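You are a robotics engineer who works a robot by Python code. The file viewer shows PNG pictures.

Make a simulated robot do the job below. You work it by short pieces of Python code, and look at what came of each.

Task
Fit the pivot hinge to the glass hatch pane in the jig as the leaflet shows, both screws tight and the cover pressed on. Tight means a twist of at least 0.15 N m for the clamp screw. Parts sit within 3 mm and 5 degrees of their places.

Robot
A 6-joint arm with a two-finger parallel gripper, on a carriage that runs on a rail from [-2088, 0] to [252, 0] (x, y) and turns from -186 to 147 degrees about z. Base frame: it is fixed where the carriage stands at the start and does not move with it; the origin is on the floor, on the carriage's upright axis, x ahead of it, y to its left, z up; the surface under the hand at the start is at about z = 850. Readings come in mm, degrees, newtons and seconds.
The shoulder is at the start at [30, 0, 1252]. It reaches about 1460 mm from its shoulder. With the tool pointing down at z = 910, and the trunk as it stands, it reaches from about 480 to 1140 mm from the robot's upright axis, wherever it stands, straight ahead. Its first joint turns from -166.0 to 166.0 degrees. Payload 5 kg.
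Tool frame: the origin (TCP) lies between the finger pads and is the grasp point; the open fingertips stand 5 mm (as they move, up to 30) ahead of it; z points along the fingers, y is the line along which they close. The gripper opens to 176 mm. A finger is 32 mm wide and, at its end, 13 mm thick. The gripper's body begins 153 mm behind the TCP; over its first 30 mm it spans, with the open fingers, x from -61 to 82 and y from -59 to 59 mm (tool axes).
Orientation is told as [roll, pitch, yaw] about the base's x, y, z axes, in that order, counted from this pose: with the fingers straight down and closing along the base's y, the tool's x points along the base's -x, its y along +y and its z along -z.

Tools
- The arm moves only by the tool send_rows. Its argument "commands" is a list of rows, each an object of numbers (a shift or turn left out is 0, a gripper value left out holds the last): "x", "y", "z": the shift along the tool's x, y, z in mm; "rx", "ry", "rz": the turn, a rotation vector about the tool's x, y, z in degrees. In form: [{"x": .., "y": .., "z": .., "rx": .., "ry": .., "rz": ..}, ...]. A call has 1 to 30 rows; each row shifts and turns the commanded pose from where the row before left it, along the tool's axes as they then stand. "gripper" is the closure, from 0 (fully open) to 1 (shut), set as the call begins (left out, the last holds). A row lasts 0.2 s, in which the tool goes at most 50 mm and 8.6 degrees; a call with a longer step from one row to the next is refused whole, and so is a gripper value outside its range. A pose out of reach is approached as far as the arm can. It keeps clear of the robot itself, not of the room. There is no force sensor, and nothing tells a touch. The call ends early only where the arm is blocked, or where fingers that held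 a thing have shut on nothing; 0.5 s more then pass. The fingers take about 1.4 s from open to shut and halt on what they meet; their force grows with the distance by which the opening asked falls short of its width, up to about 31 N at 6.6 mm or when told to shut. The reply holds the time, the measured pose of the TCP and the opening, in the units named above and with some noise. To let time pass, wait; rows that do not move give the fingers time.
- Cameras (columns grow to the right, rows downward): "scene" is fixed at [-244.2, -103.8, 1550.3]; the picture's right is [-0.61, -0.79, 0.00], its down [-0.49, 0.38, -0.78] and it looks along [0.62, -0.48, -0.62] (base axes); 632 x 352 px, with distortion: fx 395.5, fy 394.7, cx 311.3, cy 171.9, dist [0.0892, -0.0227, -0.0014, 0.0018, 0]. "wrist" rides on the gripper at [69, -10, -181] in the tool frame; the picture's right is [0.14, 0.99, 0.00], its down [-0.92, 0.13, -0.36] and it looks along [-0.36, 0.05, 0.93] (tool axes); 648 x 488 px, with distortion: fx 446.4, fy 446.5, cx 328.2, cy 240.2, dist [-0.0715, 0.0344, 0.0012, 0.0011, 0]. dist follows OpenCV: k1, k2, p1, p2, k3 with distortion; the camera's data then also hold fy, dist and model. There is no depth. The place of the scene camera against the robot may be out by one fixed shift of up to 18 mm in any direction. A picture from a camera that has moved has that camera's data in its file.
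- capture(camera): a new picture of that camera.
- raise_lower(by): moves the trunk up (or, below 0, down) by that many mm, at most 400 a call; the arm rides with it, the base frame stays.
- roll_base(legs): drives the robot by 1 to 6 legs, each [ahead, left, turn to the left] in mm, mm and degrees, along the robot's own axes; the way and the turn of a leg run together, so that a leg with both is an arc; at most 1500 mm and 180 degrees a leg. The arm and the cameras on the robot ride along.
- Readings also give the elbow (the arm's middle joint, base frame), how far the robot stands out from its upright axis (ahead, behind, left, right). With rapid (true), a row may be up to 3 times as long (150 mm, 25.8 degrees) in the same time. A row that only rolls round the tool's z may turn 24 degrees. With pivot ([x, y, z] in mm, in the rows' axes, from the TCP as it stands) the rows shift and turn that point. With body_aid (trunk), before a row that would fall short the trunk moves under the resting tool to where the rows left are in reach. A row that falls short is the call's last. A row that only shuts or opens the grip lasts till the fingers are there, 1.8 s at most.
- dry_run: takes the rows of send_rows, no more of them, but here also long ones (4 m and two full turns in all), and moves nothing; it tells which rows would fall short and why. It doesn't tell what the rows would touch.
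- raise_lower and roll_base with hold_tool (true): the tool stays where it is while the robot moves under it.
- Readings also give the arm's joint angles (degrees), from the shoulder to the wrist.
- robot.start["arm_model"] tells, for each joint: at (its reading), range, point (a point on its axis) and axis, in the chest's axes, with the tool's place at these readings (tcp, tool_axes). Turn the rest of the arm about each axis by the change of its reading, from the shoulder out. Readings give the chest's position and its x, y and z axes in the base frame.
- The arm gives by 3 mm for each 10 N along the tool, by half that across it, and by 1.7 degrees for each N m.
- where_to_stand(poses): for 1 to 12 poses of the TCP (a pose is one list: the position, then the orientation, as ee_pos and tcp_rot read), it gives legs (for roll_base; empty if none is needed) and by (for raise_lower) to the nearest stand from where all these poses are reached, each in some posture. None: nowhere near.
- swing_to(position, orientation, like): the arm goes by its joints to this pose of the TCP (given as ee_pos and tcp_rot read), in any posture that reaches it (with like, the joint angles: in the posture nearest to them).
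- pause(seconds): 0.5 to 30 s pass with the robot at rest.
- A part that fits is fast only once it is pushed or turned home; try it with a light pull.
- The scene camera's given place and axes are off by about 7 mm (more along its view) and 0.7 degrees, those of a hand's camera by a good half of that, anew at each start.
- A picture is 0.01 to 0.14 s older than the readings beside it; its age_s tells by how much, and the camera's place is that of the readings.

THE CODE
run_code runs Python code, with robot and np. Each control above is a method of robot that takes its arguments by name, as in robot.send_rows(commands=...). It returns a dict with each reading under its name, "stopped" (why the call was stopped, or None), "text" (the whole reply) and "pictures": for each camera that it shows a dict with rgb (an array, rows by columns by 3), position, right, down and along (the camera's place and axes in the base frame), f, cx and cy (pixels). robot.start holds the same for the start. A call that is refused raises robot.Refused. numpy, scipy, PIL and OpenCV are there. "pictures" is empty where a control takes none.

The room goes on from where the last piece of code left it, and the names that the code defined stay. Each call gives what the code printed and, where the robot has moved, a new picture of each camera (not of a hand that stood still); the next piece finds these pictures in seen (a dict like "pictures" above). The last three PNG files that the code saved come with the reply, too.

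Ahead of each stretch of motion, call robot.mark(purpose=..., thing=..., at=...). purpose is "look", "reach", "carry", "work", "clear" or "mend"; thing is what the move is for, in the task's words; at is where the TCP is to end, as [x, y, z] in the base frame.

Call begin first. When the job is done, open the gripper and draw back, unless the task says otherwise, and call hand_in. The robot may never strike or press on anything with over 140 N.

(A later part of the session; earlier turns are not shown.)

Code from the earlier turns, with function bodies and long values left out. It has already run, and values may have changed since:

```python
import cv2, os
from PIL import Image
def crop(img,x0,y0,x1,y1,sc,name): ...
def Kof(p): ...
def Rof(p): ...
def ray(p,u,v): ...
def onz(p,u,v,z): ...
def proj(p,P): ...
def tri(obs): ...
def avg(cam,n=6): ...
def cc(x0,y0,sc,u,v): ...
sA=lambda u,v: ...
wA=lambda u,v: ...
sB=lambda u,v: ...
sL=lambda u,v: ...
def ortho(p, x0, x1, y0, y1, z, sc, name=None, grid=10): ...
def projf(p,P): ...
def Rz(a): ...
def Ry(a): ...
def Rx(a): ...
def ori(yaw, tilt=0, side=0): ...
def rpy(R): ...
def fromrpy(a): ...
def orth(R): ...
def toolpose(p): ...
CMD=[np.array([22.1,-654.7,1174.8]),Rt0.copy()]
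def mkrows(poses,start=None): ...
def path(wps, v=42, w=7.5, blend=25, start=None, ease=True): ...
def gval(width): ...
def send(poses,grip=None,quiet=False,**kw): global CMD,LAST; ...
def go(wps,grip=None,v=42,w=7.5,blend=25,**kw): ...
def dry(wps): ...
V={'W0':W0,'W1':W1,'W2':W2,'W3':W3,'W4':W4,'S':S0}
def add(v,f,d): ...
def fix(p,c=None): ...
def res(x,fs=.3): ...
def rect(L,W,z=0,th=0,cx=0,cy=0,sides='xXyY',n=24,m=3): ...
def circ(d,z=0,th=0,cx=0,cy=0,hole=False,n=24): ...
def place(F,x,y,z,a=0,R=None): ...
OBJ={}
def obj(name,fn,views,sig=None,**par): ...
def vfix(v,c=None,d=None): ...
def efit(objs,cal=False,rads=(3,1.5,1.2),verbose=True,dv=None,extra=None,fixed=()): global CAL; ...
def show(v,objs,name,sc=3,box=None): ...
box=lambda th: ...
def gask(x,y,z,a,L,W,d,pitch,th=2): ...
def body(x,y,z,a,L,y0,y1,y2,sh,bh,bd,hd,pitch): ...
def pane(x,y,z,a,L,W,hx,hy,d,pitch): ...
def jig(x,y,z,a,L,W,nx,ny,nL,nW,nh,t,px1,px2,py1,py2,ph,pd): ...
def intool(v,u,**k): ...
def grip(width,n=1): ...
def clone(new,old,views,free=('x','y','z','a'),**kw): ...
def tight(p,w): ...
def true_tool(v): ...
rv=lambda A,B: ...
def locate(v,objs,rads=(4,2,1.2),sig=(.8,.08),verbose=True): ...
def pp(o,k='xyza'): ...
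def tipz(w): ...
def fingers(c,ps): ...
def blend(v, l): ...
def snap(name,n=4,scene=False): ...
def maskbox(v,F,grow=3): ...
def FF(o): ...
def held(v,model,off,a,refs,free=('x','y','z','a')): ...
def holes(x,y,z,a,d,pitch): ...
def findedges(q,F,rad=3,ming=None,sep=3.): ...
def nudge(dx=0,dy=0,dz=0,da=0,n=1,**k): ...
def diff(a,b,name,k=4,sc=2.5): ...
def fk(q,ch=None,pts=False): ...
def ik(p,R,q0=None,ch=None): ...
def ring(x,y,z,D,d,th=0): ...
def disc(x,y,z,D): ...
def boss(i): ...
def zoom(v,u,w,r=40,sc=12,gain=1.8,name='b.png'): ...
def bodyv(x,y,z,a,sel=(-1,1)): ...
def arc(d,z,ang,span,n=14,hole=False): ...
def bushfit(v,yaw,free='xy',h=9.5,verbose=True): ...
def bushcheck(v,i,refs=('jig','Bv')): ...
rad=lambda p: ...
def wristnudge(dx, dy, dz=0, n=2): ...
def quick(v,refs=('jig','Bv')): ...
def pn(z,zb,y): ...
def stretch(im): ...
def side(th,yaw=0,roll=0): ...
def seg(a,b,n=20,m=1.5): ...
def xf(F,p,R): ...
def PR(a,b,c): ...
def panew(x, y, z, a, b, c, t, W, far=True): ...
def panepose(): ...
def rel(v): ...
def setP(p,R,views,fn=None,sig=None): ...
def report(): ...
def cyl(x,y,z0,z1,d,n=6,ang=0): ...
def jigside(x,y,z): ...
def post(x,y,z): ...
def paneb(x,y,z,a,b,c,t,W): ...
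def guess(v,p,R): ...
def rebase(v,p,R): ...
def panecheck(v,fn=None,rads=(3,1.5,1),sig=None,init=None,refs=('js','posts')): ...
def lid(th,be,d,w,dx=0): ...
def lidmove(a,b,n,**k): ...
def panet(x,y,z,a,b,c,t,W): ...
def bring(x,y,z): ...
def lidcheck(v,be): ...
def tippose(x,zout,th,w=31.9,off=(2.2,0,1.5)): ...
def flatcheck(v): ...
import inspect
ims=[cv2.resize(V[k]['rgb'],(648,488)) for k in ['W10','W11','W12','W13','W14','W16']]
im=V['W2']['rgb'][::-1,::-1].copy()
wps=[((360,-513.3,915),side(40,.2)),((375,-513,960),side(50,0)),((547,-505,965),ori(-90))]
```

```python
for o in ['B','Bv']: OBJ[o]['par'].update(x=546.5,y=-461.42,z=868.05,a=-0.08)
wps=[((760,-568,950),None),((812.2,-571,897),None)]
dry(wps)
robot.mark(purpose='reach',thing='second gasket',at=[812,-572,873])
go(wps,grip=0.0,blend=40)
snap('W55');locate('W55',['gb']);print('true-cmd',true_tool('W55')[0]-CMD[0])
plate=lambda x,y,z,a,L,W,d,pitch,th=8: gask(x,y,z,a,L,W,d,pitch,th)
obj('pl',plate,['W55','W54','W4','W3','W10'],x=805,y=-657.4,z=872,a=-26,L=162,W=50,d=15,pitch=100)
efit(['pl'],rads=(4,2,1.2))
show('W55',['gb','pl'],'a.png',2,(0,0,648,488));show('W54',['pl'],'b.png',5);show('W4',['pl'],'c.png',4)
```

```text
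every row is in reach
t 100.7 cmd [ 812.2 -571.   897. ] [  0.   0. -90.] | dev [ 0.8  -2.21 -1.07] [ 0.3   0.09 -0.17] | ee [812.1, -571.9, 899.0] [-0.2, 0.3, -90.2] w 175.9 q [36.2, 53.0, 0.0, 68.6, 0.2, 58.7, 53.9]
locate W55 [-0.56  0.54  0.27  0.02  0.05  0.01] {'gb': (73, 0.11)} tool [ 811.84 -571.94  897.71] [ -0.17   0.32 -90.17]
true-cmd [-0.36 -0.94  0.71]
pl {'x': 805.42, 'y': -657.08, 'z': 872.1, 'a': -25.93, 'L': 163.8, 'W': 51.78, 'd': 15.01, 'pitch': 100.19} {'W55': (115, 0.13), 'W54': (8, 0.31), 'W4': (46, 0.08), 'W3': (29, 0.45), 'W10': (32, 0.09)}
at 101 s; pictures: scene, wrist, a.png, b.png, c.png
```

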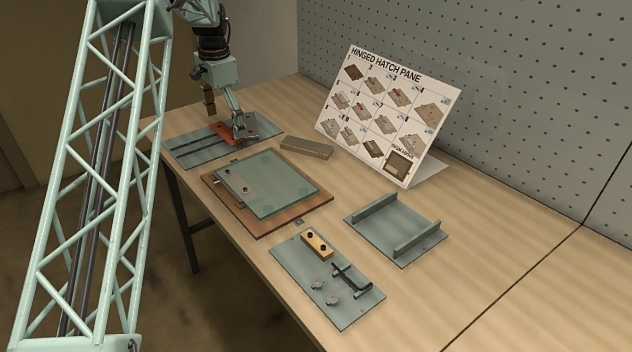

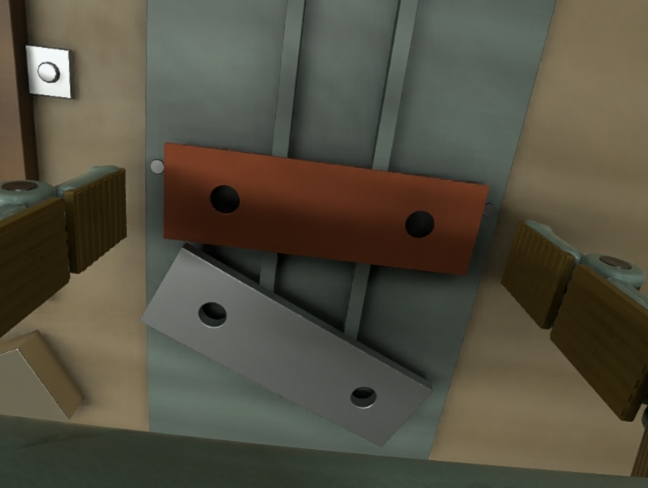

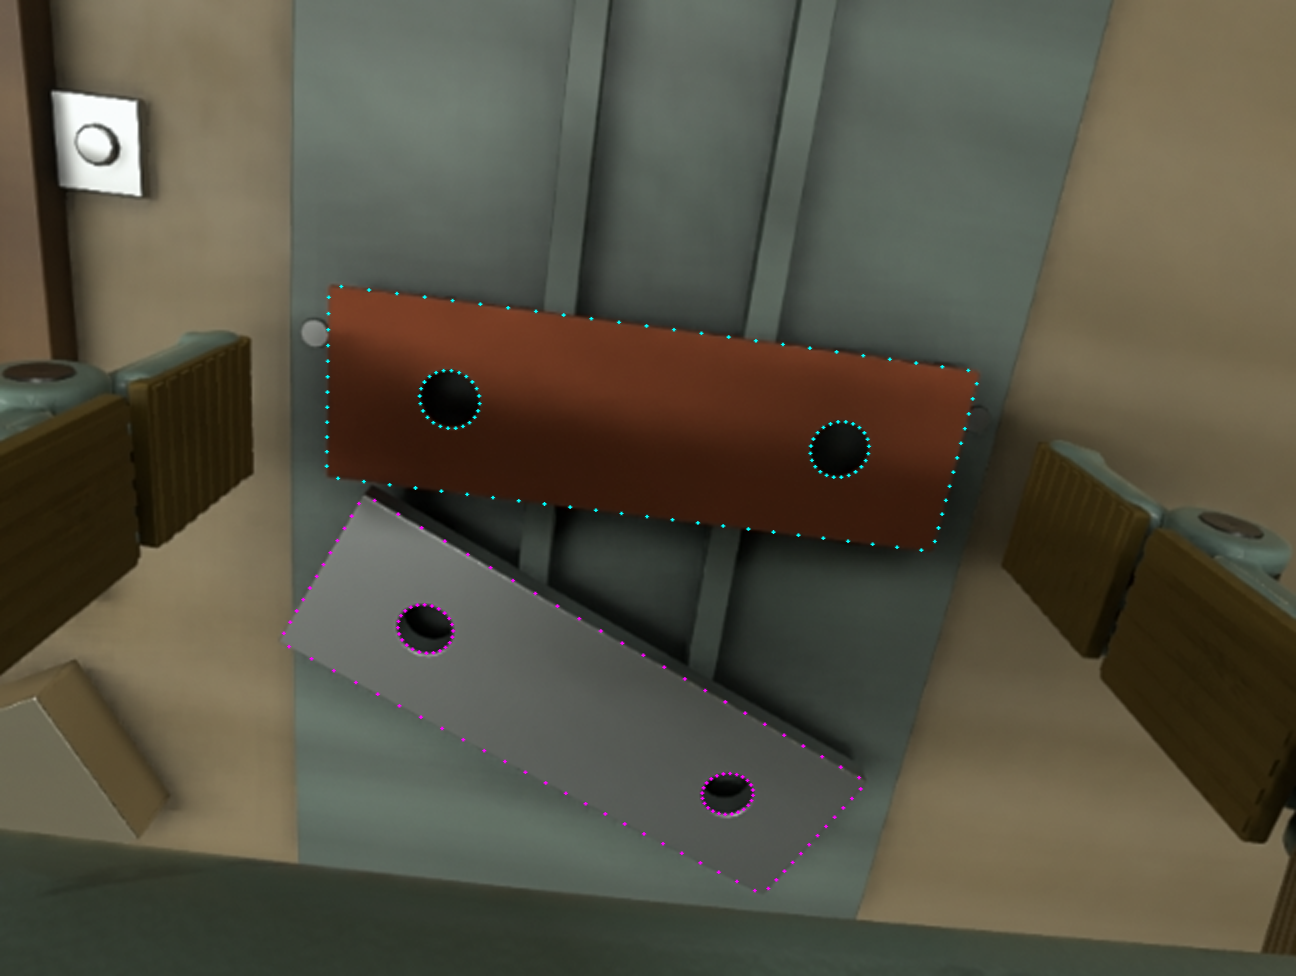

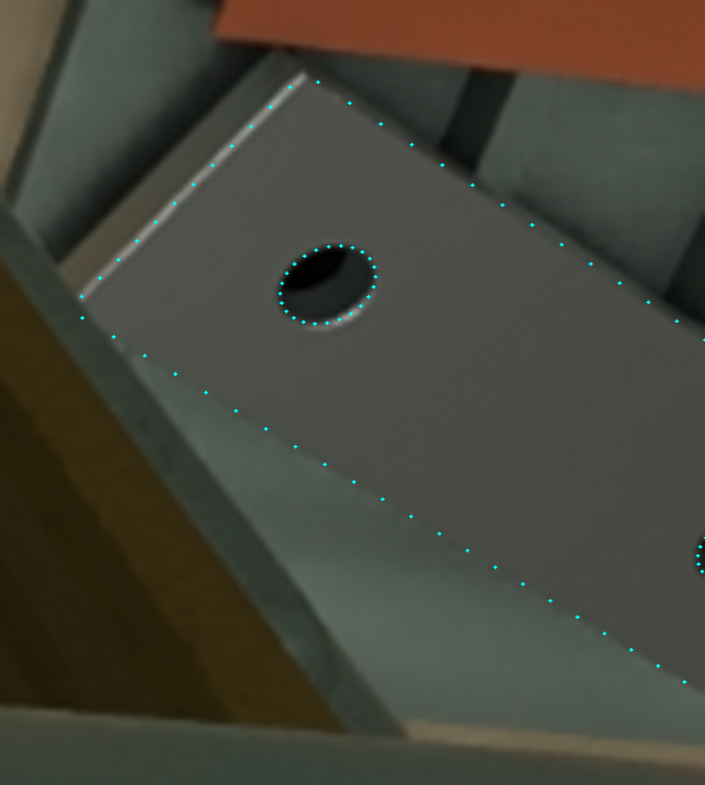

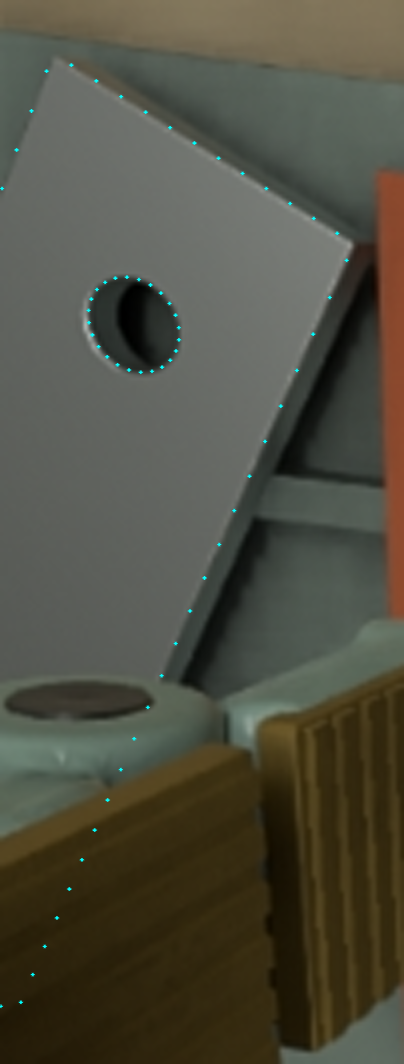

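```python
go([((812.6,-571.0,872.9),ori(-89.9))])
r=grip(156)
snap('W56')
if 159<r['grip_width']<164:
    robot.mark(purpose='carry',thing='second gasket',at=[546.5,-461.4,892])
    go([((812.4,-567,895),None),((790,-555,922),None),((560,-464,922),None),((546.4,-460.4,899.5),ori(-90))],blend=14)
    snap('W57');locate('W57',['jall']);held('W57','gb',(0,0,-6.8),0,['jall','Bv']);print('true-cmd',true_tool('W57')[0]-CMD[0])
    show('W57',['jall','Bv','h'],'a.png',2,(0,0,648,488))
```

```text
t 101.3 cmd [ 812.6 -571.   872.9] [  0.    0.  -89.9] | dev [ 0.25 -2.27  2.51] [ 0.25 -0.02 -0.29] | ee [813.0, -572.2, 874.7] [0.0, 0.3, -90.1] w 175.9 q [36.3, 54.2, 0.0, 69.3, 0.3, 56.7, 53.7]
t 102.7 cmd [ 812.6 -571.   872.9] [  0.    0.  -89.9] | dev [-0.47 -0.95  0.76] [ 0.05 -0.05  0.05] | ee [812.9, -571.9, 874.8] [0.1, 0.1, -89.8] w 161.9 q [36.2, 54.0, 0.0, 69.6, 0.1, 56.4, 53.6]
t 105.1 cmd [ 546.4 -460.4  899.5] [  0.   0. -90.] | dev [-0.74 -1.8   0.75] [ 0.07 -0.13  0.06] | ee [545.7, -460.9, 899.4] [0.1, 0.2, -89.8] w 161.9 q [41.9, 33.5, 0.0, 113.3, 0.4, 33.3, 47.7]
locate W57 [-0.27  0.06 -0.69  0.03 -0.01  0.01] {'jall': (82, 0.08)} tool [ 545.48 -461.38  899.09] [  0.13   0.14 -89.88]
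locate W57 [-0.29  0.37 -0.58 -0.03 -0.08 -0.  ] {'jall': (82, 0.14), 'Bv': (72, 0.17)} tool [ 545.63 -461.27  899.28] [  0.19   0.08 -89.9 ]
h {'x': 545.73, 'y': -461.31, 'z': 891.03, 'a': -0.15, 'L': 161.74, 'W': 49.93, 'd': 15.12, 'pitch': 99.99} {'W57': (54, 0.1)}
in hand [ 0.1  -0.04 -8.25]
true-cmd [-0.77 -0.87 -0.22]
at 105 s; pictures: scene, wrist, a.png
```

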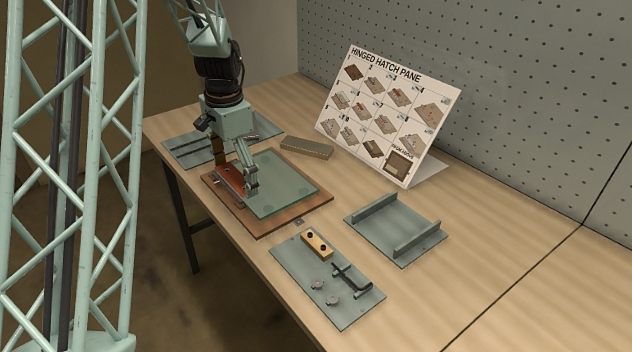

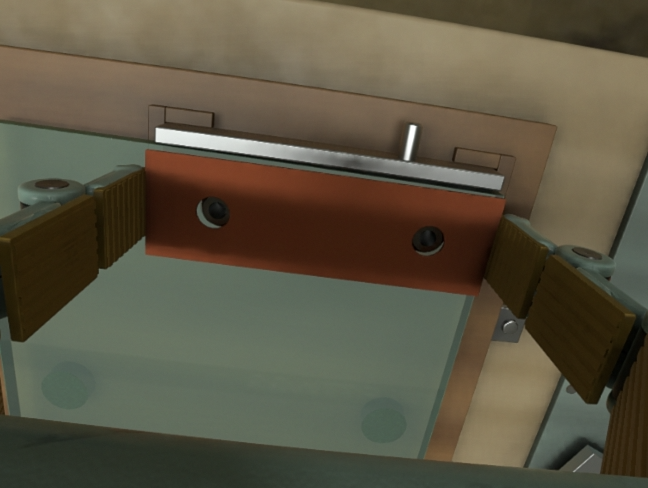

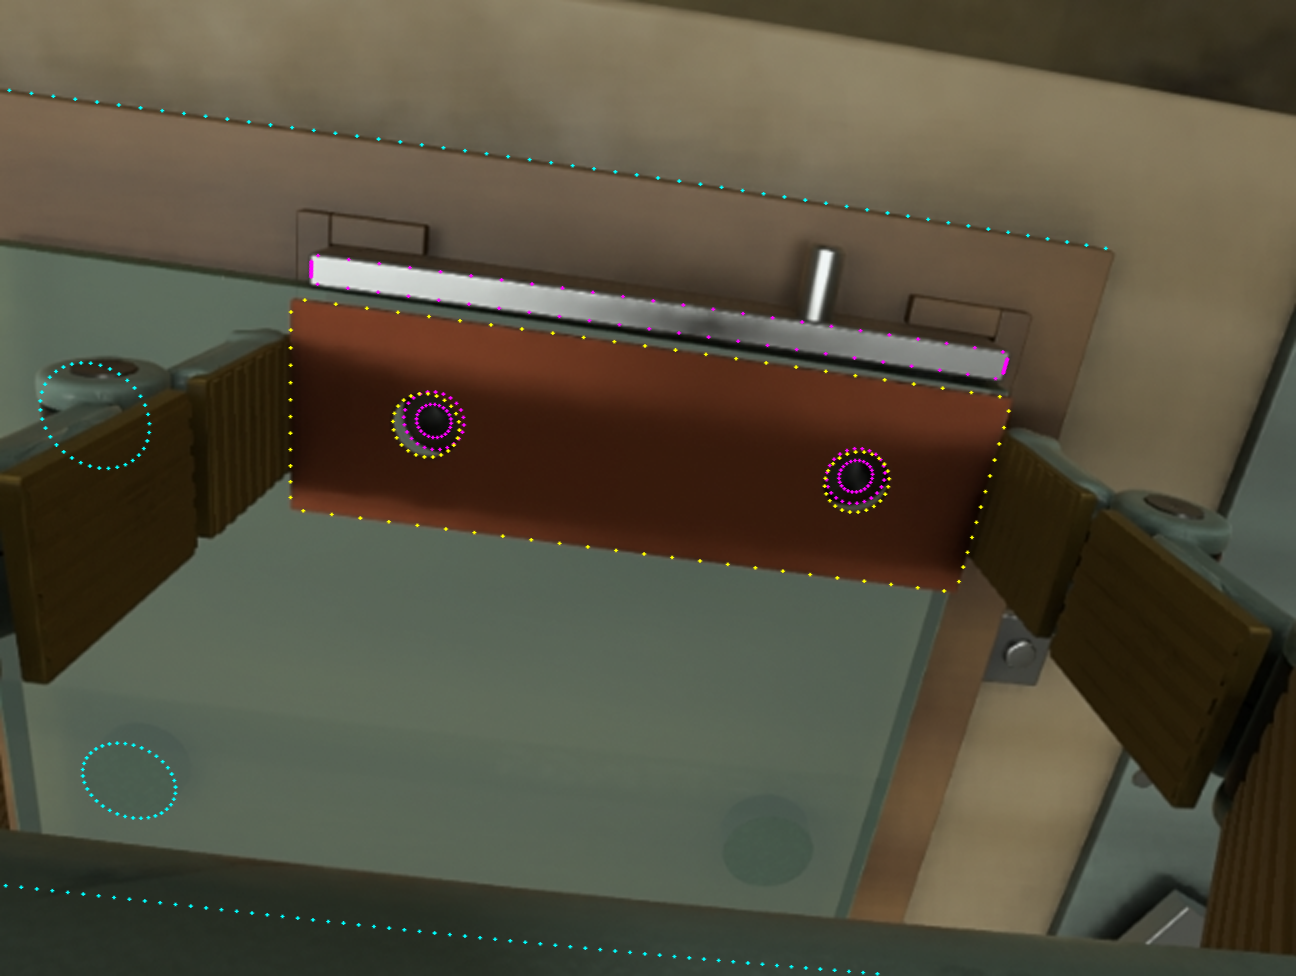

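```python
p,R=CMD;R2=Rz(.05)@R
send([(p+[.8,-.1,-.6],R2),(p+[.8,-.1,-1.6],R2),(p+[.8,-.1,-3],R2),(p+[.8,-.1,-5],R2),(p+[.8,-.1,-6.8],R2)])
snap('W58');locate('W58',['jall']);held('W58','gb',(0,0,-8.2),0,['jall','Bv']);print('true-cmd',true_tool('W58')[0]-CMD[0])
crop(V['W58']['rgb'],120,100,530,320,3,'a.png')
```

```text
t 106.4 cmd [ 547.2 -460.5  892.7] [  0.     0.   -89.95] | dev [-0.41 -1.56  0.29] [ 0.11 -0.09  0.04] | ee [546.3, -460.2, 892.6] [0.1, 0.1, -89.8] w 161.9 q [41.8, 34.0, 0.0, 113.3, 0.3, 32.7, 47.8]
locate W58 [ 0.23  0.18  0.82 -0.01 -0.   -0.04] {'jall': (79, 0.15)} tool [ 546.74 -461.01  893.63] [  0.1    0.09 -89.91]
locate W58 [-0.44 -0.41  0.11 -0.08 -0.08 -0.04] {'jall': (78, 0.17), 'Bv': (72, 0.19)} tool [ 546.31 -461.8   893.01] [  0.17   0.03 -89.92]
h {'x': 546.05, 'y': -461.67, 'z': 885.2, 'a': -0.17, 'L': 161.74, 'W': 49.93, 'd': 15.12, 'pitch': 99.99} {'W58': (53, 0.12)}
in hand [-0.26  0.13 -7.8 ]
true-cmd [-0.89 -1.3   0.31]
at 106 s; pictures: scene, wrist, a.png
```

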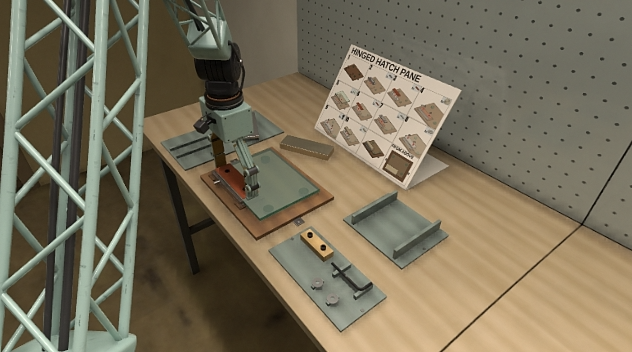

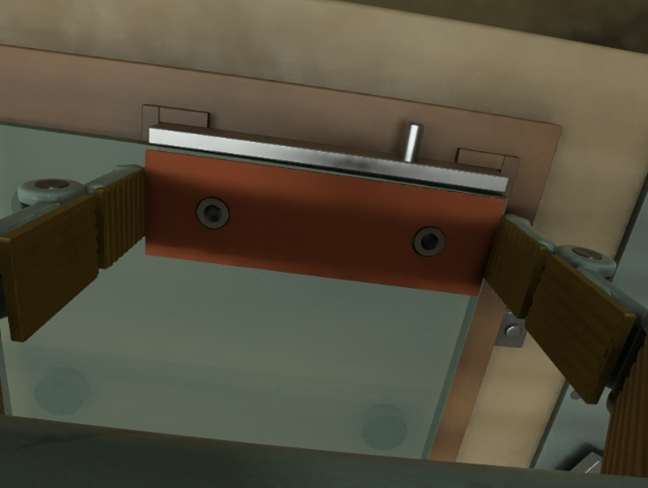

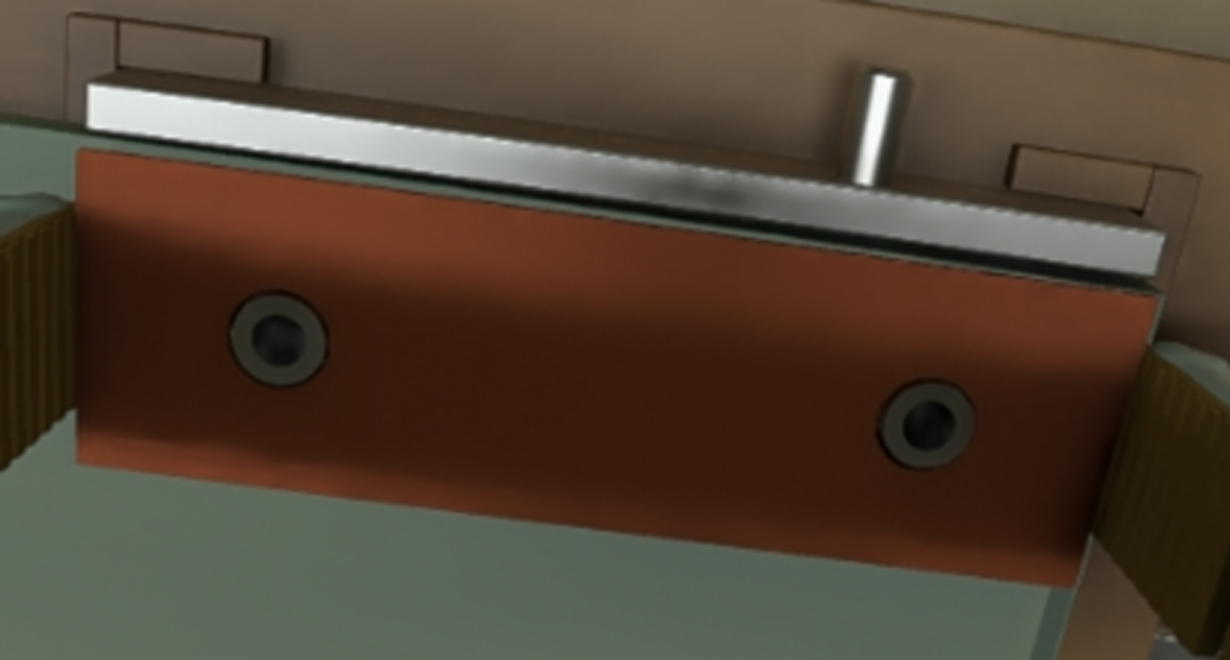

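```python
robot.mark(purpose='clear',thing='second gasket',at=[547,-460,893])
grip(176)
snap('W59');locate('W59',['jall','Bv'])
clone('G2','gb',['W59'],x=546.4,y=-461.5,z=882.8,a=-.1);efit(['G2'])
if pp('G2')[2]<884:
    wps=[((549,-462,925),ori(-90)),((780,-636,930),ori(-115)),((805.6,-656.1,897),ori(-115.8))]
    dry(wps)
    robot.mark(purpose='reach',thing='clamp plate',at=[805.4,-657.1,874])
    go(wps,blend=18)
    snap('W60');locate('W60',['pl']);print('true-cmd',true_tool('W60')[0]-CMD[0])
    show('W60',['pl'],'a.png',2,(0,0,648,488))
crop(V['W59']['rgb'],120,100,530,320,3,'b.png')
```

```text
t 107.0 cmd [ 547.2 -460.5  892.7] [  0.     0.   -89.95] | dev [-0.25 -1.33  0.42] [ 0.09 -0.1   0.05] | ee [546.5, -460.0, 892.8] [0.1, 0.1, -89.8] w 175.9 q [41.8, 34.0, 0.0, 113.4, 0.3, 32.6, 47.8]
locate W59 [-0.57 -0.18  0.03 -0.12 -0.09 -0.01] {'jall': (80, 0.26), 'Bv': (168, 0.17)} tool [ 546.45 -461.49  893.15] [  0.2   -0.03 -89.88]
G2 {'x': 546.67, 'y': -461.3, 'z': 881.99, 'a': 0.09, 'L': 161.74, 'W': 49.93, 'd': 15.12, 'pitch': 99.99} {'W59': (74, 0.1)}
every row is in reach
t 109.8 cmd [ 805.6 -656.1  897. ] [   0.     0.  -115.8] | dev [-1.06 -1.24  0.03] [ 0.04 -0.08  0.3 ] | ee [805.5, -656.9, 898.7] [0.0, 0.1, -115.6] w 175.9 q [40.3, 57.6, 0.0, 58.1, 0.1, 64.3, 75.2]
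locate W60 [ 0.44  0.38  0.49 -0.    0.01 -0.06] {'pl': (113, 0.14)} tool [ 805.36 -656.73  898.36] [   0.03    0.07 -115.59]
true-cmd [-0.24 -0.63  1.36]
at 110 s; pictures: scene, wrist, a.png, b.png
```

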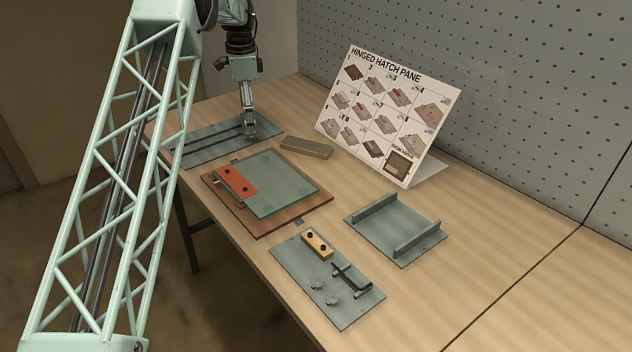

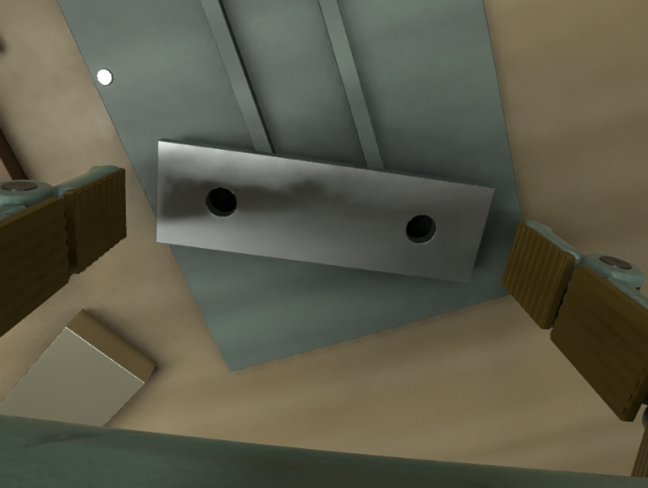

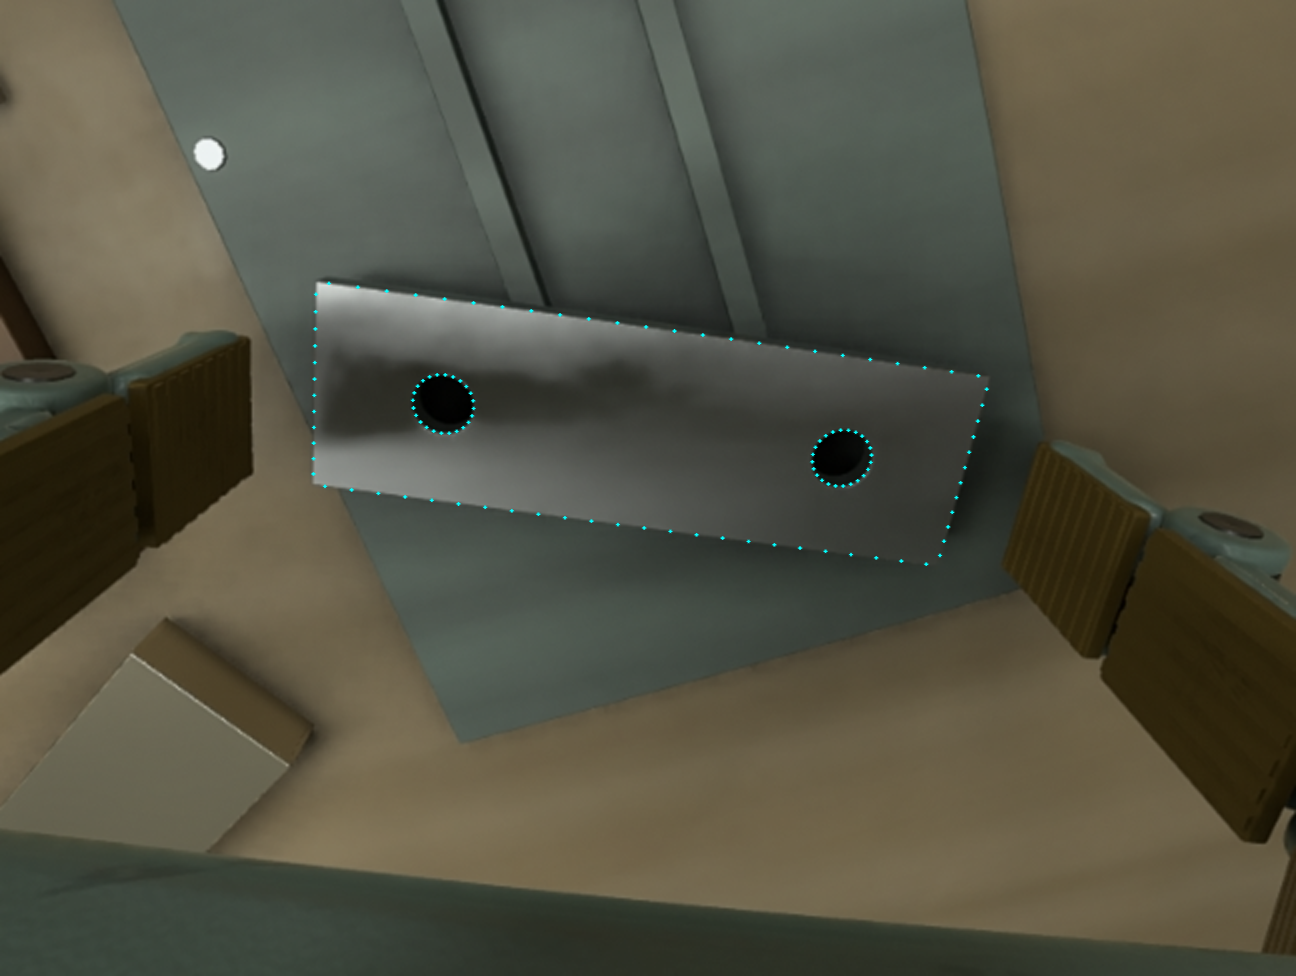

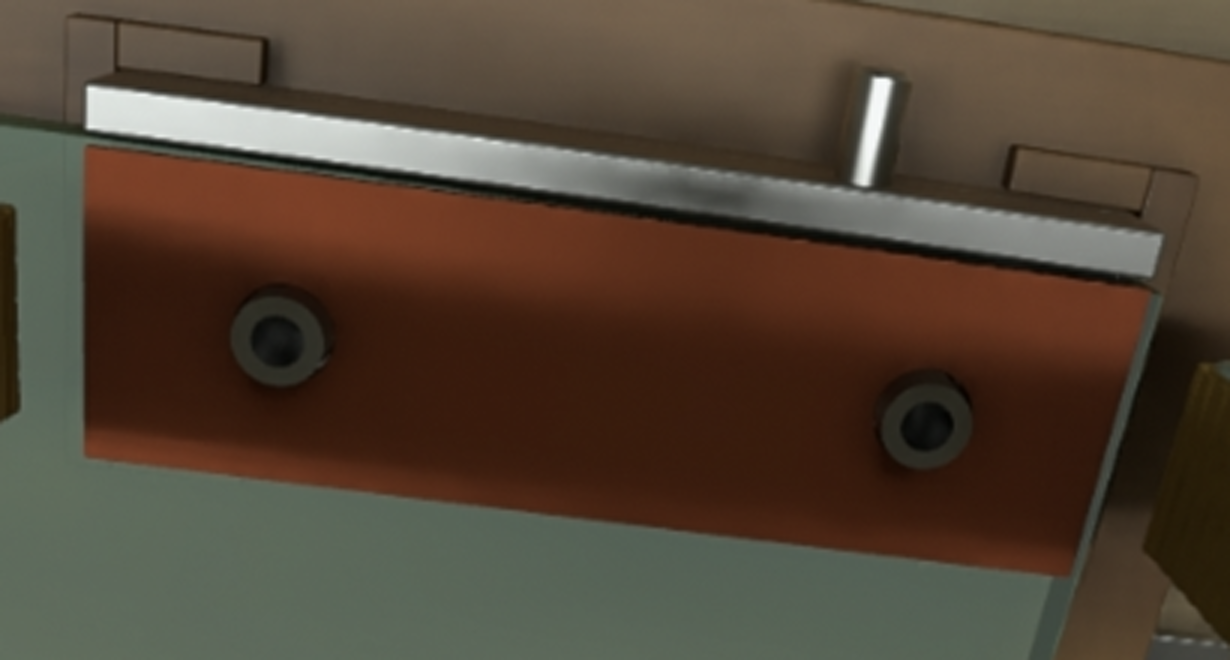

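```python
go([((805.65,-656.45,872.7),ori(-116.05))])
r=grip(150)
snap('W61')
if 160<r['grip_width']<166:
    robot.mark(purpose='carry',thing='clamp plate',at=[546.5,-461.4,892])
    go([((805,-655,900),None),((780,-636,924),ori(-114)),((558,-468,922),ori(-90.5)),((547.1,-460.3,901),ori(-90.1))],blend=14,v=36)
    snap('W62');locate('W62',['jall']);held('W62','pl',(0,0,-2.2),0,['jall','Bv']);print('true-cmd',true_tool('W62')[0]-CMD[0])
    show('W62',['jall','Bv','h'],'a.png',2,(0,0,648,488));diff('W61','W62','b.png')
```

```text
t 110.6 cmd [ 805.65 -656.45  872.7 ] [   0.      0.   -116.05] | dev [-1.45 -1.3  -0.07] [ 0.04 -0.07  0.01] | ee [806.6, -657.0, 872.1] [0.1, 0.2, -116.0] w 175.9 q [40.3, 58.7, 0.0, 58.9, 0.1, 62.4, 75.7]
t 111.9 cmd [ 805.65 -656.45  872.7 ] [   0.      0.   -116.05] | dev [-0.65 -0.49 -0.18] [-0.08 -0.23  0.02] | ee [806.5, -656.9, 872.5] [0.2, 0.1, -116.0] w 163.9 q [40.3, 58.6, 0.0, 59.0, 0.1, 62.3, 75.7]
t 115.1 cmd [ 547.1 -460.3  901. ] [  0.    0.  -90.1] | dev [-1.17 -1.84 -1.32] [ 0.19 -0.07 -0.13] | ee [545.3, -459.7, 900.0] [0.2, 0.3, -90.3] w 163.9 q [41.8, 33.5, 0.0, 113.1, 0.4, 33.4, 48.0]
locate W62 [ 0.5  -0.23  0.19 -0.02 -0.02  0.03] {'jall': (83, 0.08)} tool [ 546.2  -461.21  900.06] [  0.12   0.21 -90.22]
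locate W62 [ 0.56  0.15  0.28 -0.09 -0.07  0.  ] {'jall': (83, 0.13), 'Bv': (72, 0.19)} tool [ 546.41 -461.08  900.24] [  0.18   0.13 -90.25]
h {'x': 546.46, 'y': -461.44, 'z': 898.07, 'a': -0.11, 'L': 163.8, 'W': 51.78, 'd': 15.01, 'pitch': 100.19} {'W62': (95, 0.16)}
in hand [ 0.05 -0.36 -2.17]
true-cmd [-0.69 -0.78 -0.76]
at 115 s; pictures: scene, wrist, a.png, b.png
```

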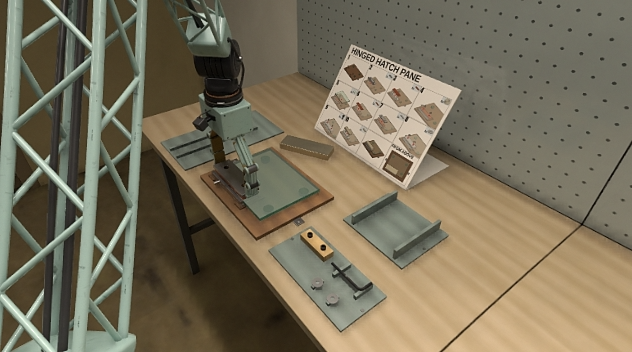

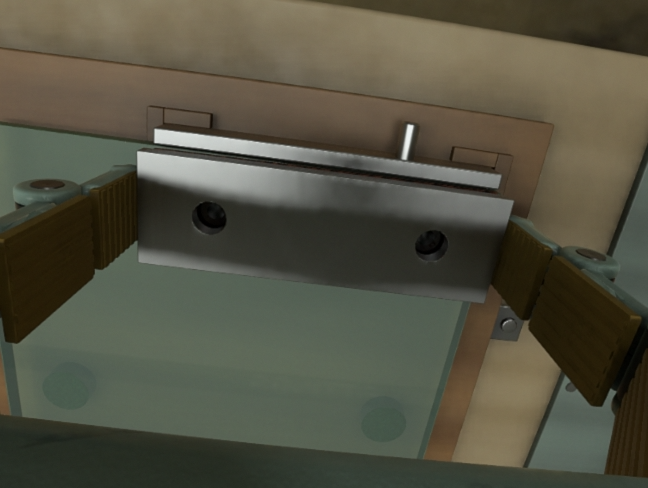

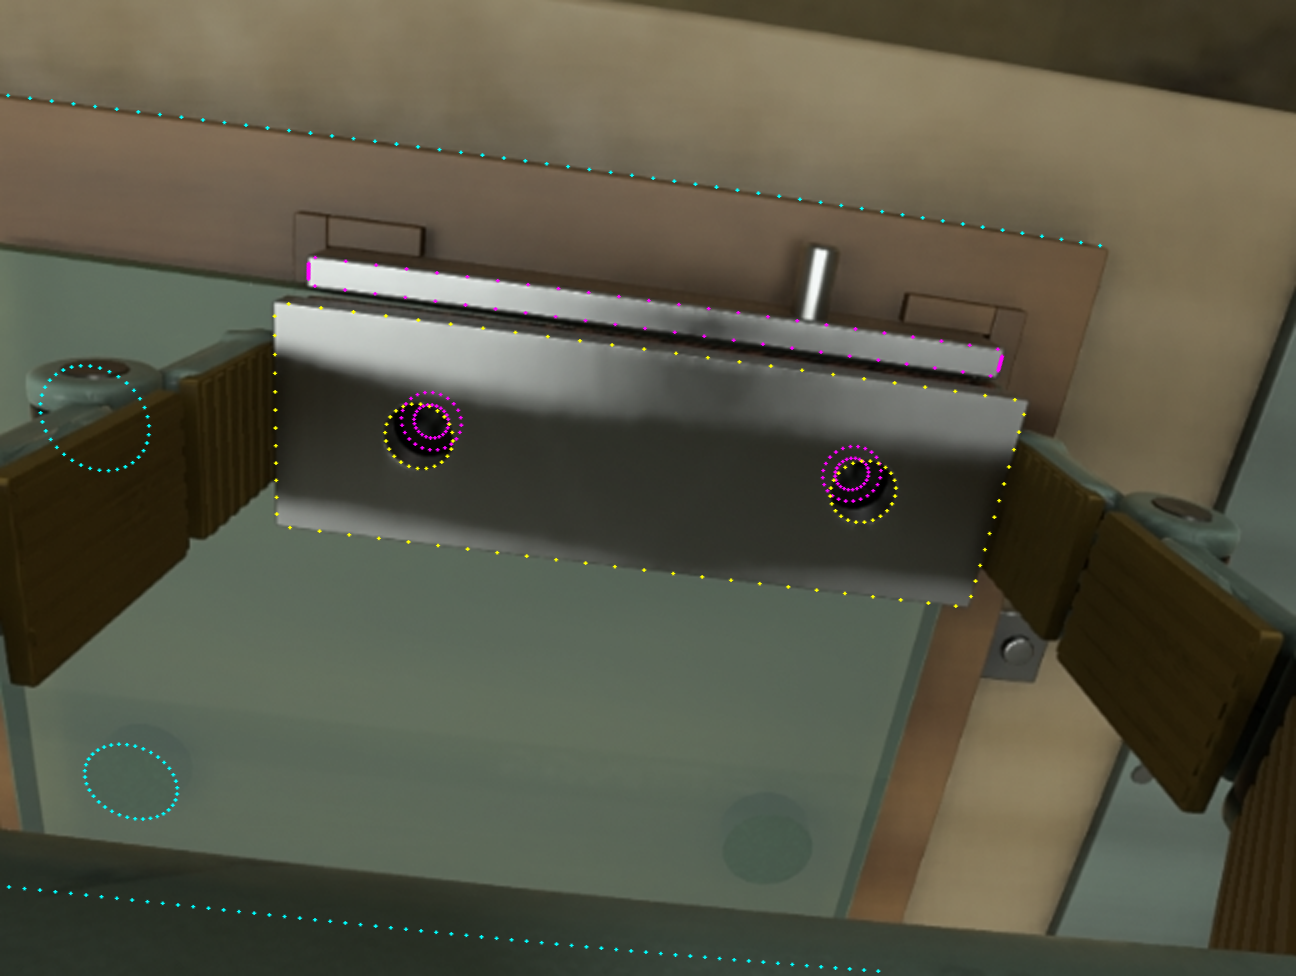

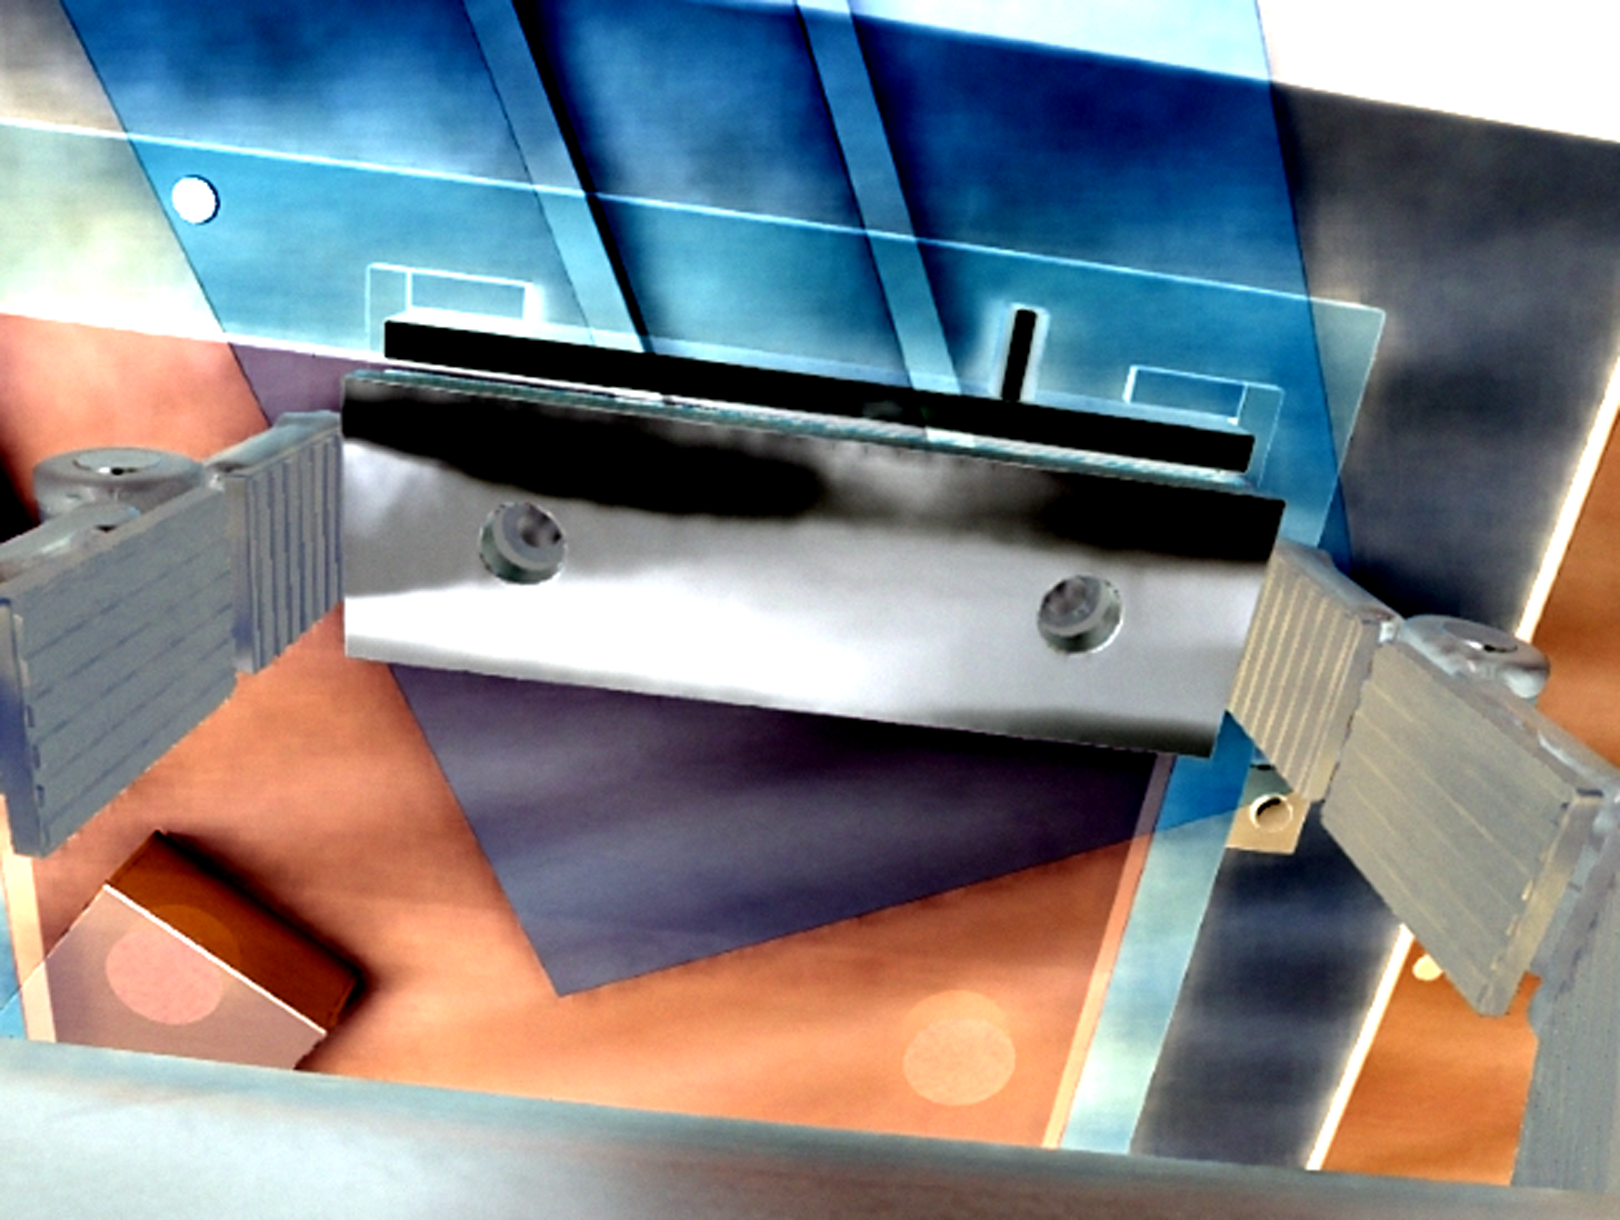

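```python
p,R=CMD
send([(p+[.1,.05,-d],R) for d in (1.5,3,4.5,6.5,8.4)])
snap('W63');locate('W63',['jall']);held('W63','pl',(0,0,-2.2),0,['jall','Bv']);print('true-cmd',true_tool('W63')[0]-CMD[0])
crop(np.clip(V['W63']['rgbf']*1.8,0,255).astype(np.uint8),120,100,530,320,3,'a.png')
```

```text
t 116.4 cmd [ 547.2  -460.25  892.6 ] [  0.    0.  -90.1] | dev [-0.61 -2.11 -1.33] [ 0.19  0.08 -0.11] | ee [546.9, -460.3, 892.7] [0.1, 0.3, -90.4] w 163.9 q [41.8, 34.1, 0.0, 113.3, 0.3, 32.7, 48.2]
locate W63 [-0.34 -0.2  -0.36  0.01 -0.   -0.02] {'jall': (71, 0.07)} tool [ 546.39 -461.51  891.61] [ -0.02   0.23 -90.29]
locate W63 [-0.38 -0.17  0.06  0.01 -0.07 -0.03] {'jall': (73, 0.1), 'Bv': (48, 0.13)} tool [ 546.55 -461.47  892.04] [  0.04   0.23 -90.29]
h {'x': 546.57, 'y': -461.8, 'z': 889.94, 'a': -0.11, 'L': 163.8, 'W': 51.78, 'd': 15.01, 'pitch': 100.19} {'W63': (95, 0.17)}
in hand [ 0.02 -0.32 -2.1 ]
true-cmd [-0.65 -1.22 -0.56]
at 116 s; pictures: scene, wrist, a.png
```

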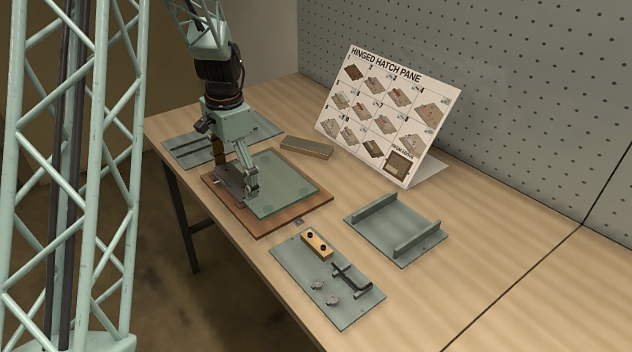

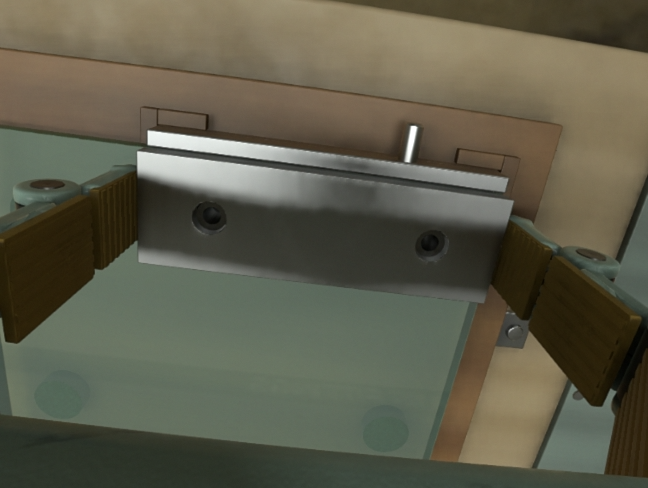

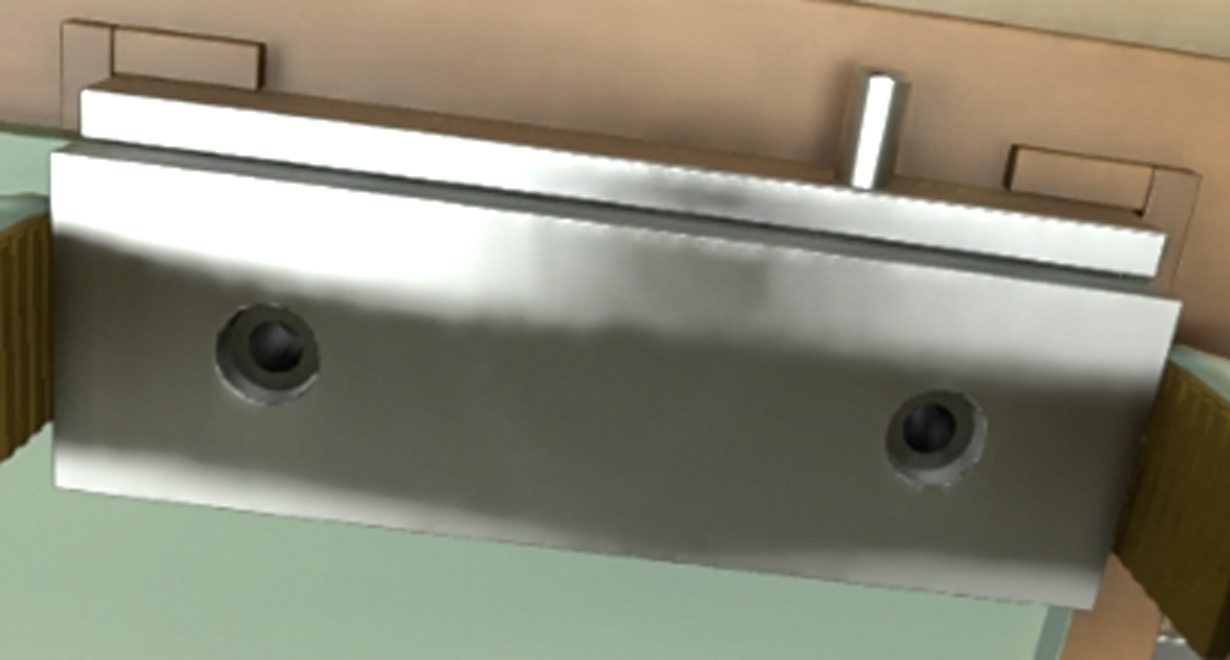

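```python
robot.mark(purpose='clear',thing='clamp plate',at=[500,-458,950])
grip(176)
snap('W64');locate('W64',['jall','Bv'])
clone('PL','pl',['W64'],x=546.5,y=-461.6,z=890,a=-.1);efit(['PL'])
go([((546,-460,922),ori(-90)),((500,-458,950),None)],blend=14)
snap('W65');locate('W65',['jall','Bv'])
clone('PL','pl',['W64','W65'],x=546.5,y=-461.6,z=890,a=-.1);efit(['PL'])
wps=[((175,-438,945),None),((152.3,-436.5,903),None)]
dry(wps)
robot.mark(purpose='reach',thing='first washer',at=[152.3,-437.2,890])
go(wps,grip=gval(36),blend=20)
snap('W66');locate('W66',['wa1','wa2','blk','tray1']);print('true-cmd',true_tool('W66')[0]-CMD[0])
show('W66',['wa1','wa2','blk','tray1'],'a.png',2,(0,0,648,488));show('W65',['PL','Bv','jall'],'b.png',2,(0,0,648,488))
for o in ['wa1','wa2']: print(OBJ[o]['par'],OBJ[o]['views'])
```

```text
t 117.2 cmd [ 547.2  -460.25  892.6 ] [  0.    0.  -90.1] | dev [ 1.19 -1.47  0.13] [-0.18 -0.55 -0.08] | ee [547.1, -460.2, 892.7] [0.5, -0.1, -90.2] w 176.2 q [41.8, 34.0, 0.0, 113.7, 0.3, 32.0, 48.1]
locate W64 [-1.23  0.04 -0.83 -0.11 -0.01 -0.03] {'jall': (76, 0.2), 'Bv': (155, 0.2)} tool [ 546.51 -461.29  892.02] [  0.55  -0.27 -90.22]
PL {'x': 546.53, 'y': -461.54, 'z': 889.81, 'a': -0.19, 'L': 163.8, 'W': 51.78, 'd': 15.01, 'pitch': 100.19} {'W64': (112, 0.18)}
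t 118.3 cmd [ 500. -458.  950.] [  0.   0. -90.] | dev [-1.83 -2.44 -0.26] [-0.19 -0.6  -0.19] | ee [497.9, -458.1, 950.1] [0.6, -0.2, -90.2] w 176.2 q [44.6, 27.7, 0.0, 116.7, 0.6, 35.1, 45.2]
locate W65 [-0.19  0.35 -0.22 -0.03 -0.09 -0.05] {'jall': (213, 0.18), 'Bv': (159, 0.13)} tool [ 498.09 -459.03  949.76] [  0.7   -0.22 -90.24]
PL {'x': 546.58, 'y': -461.55, 'z': 889.77, 'a': -0.17, 'L': 163.8, 'W': 51.78, 'd': 15.01, 'pitch': 100.19} {'W64': (113, 0.23), 'W65': (78, 0.31)}
every row is in reach
t 120.9 cmd [ 152.3 -436.5  903. ] [  0.   0. -90.] | dev [-0.51 -0.74 -0.89] [ 0.15 -0.44  0.08] | ee [150.0, -437.6, 903.5] [0.4, 0.2, -90.0] w 35.6 q [74.8, 21.3, 0.0, 142.2, 1.6, 16.7, 13.5]
locate W66 [ 0.48 -0.54 -0.35 -0.01 -0.02  0.02] {'wa1': 0, 'wa2': (60, 0.07), 'blk': 0, 'tray1': (57, 0.14)} tool [ 151.45 -438.01  902.48] [  0.45   0.15 -89.93]
true-cmd [-0.85 -1.51 -0.52]
{'x': np.float64(102.29570617939389), 'y': np.float64(-437.29166858687086), 'z': np.float64(864.4350323272929), 'D': np.float64(24.140278702936616), 'd': np.float64(8.241548966419922)} ['W0', 'W20', 'S']
{'x': np.float64(152.2595477473781), 'y': np.float64(-437.2395934086939), 'z': np.float64(864.3701842835701), 'D': np.float64(24.052947933154048), 'd': np.float64(8.291945594085844)} ['W0', 'W20', 'S']
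at 121 s; pictures: scene, wrist, a.png, b.png
```

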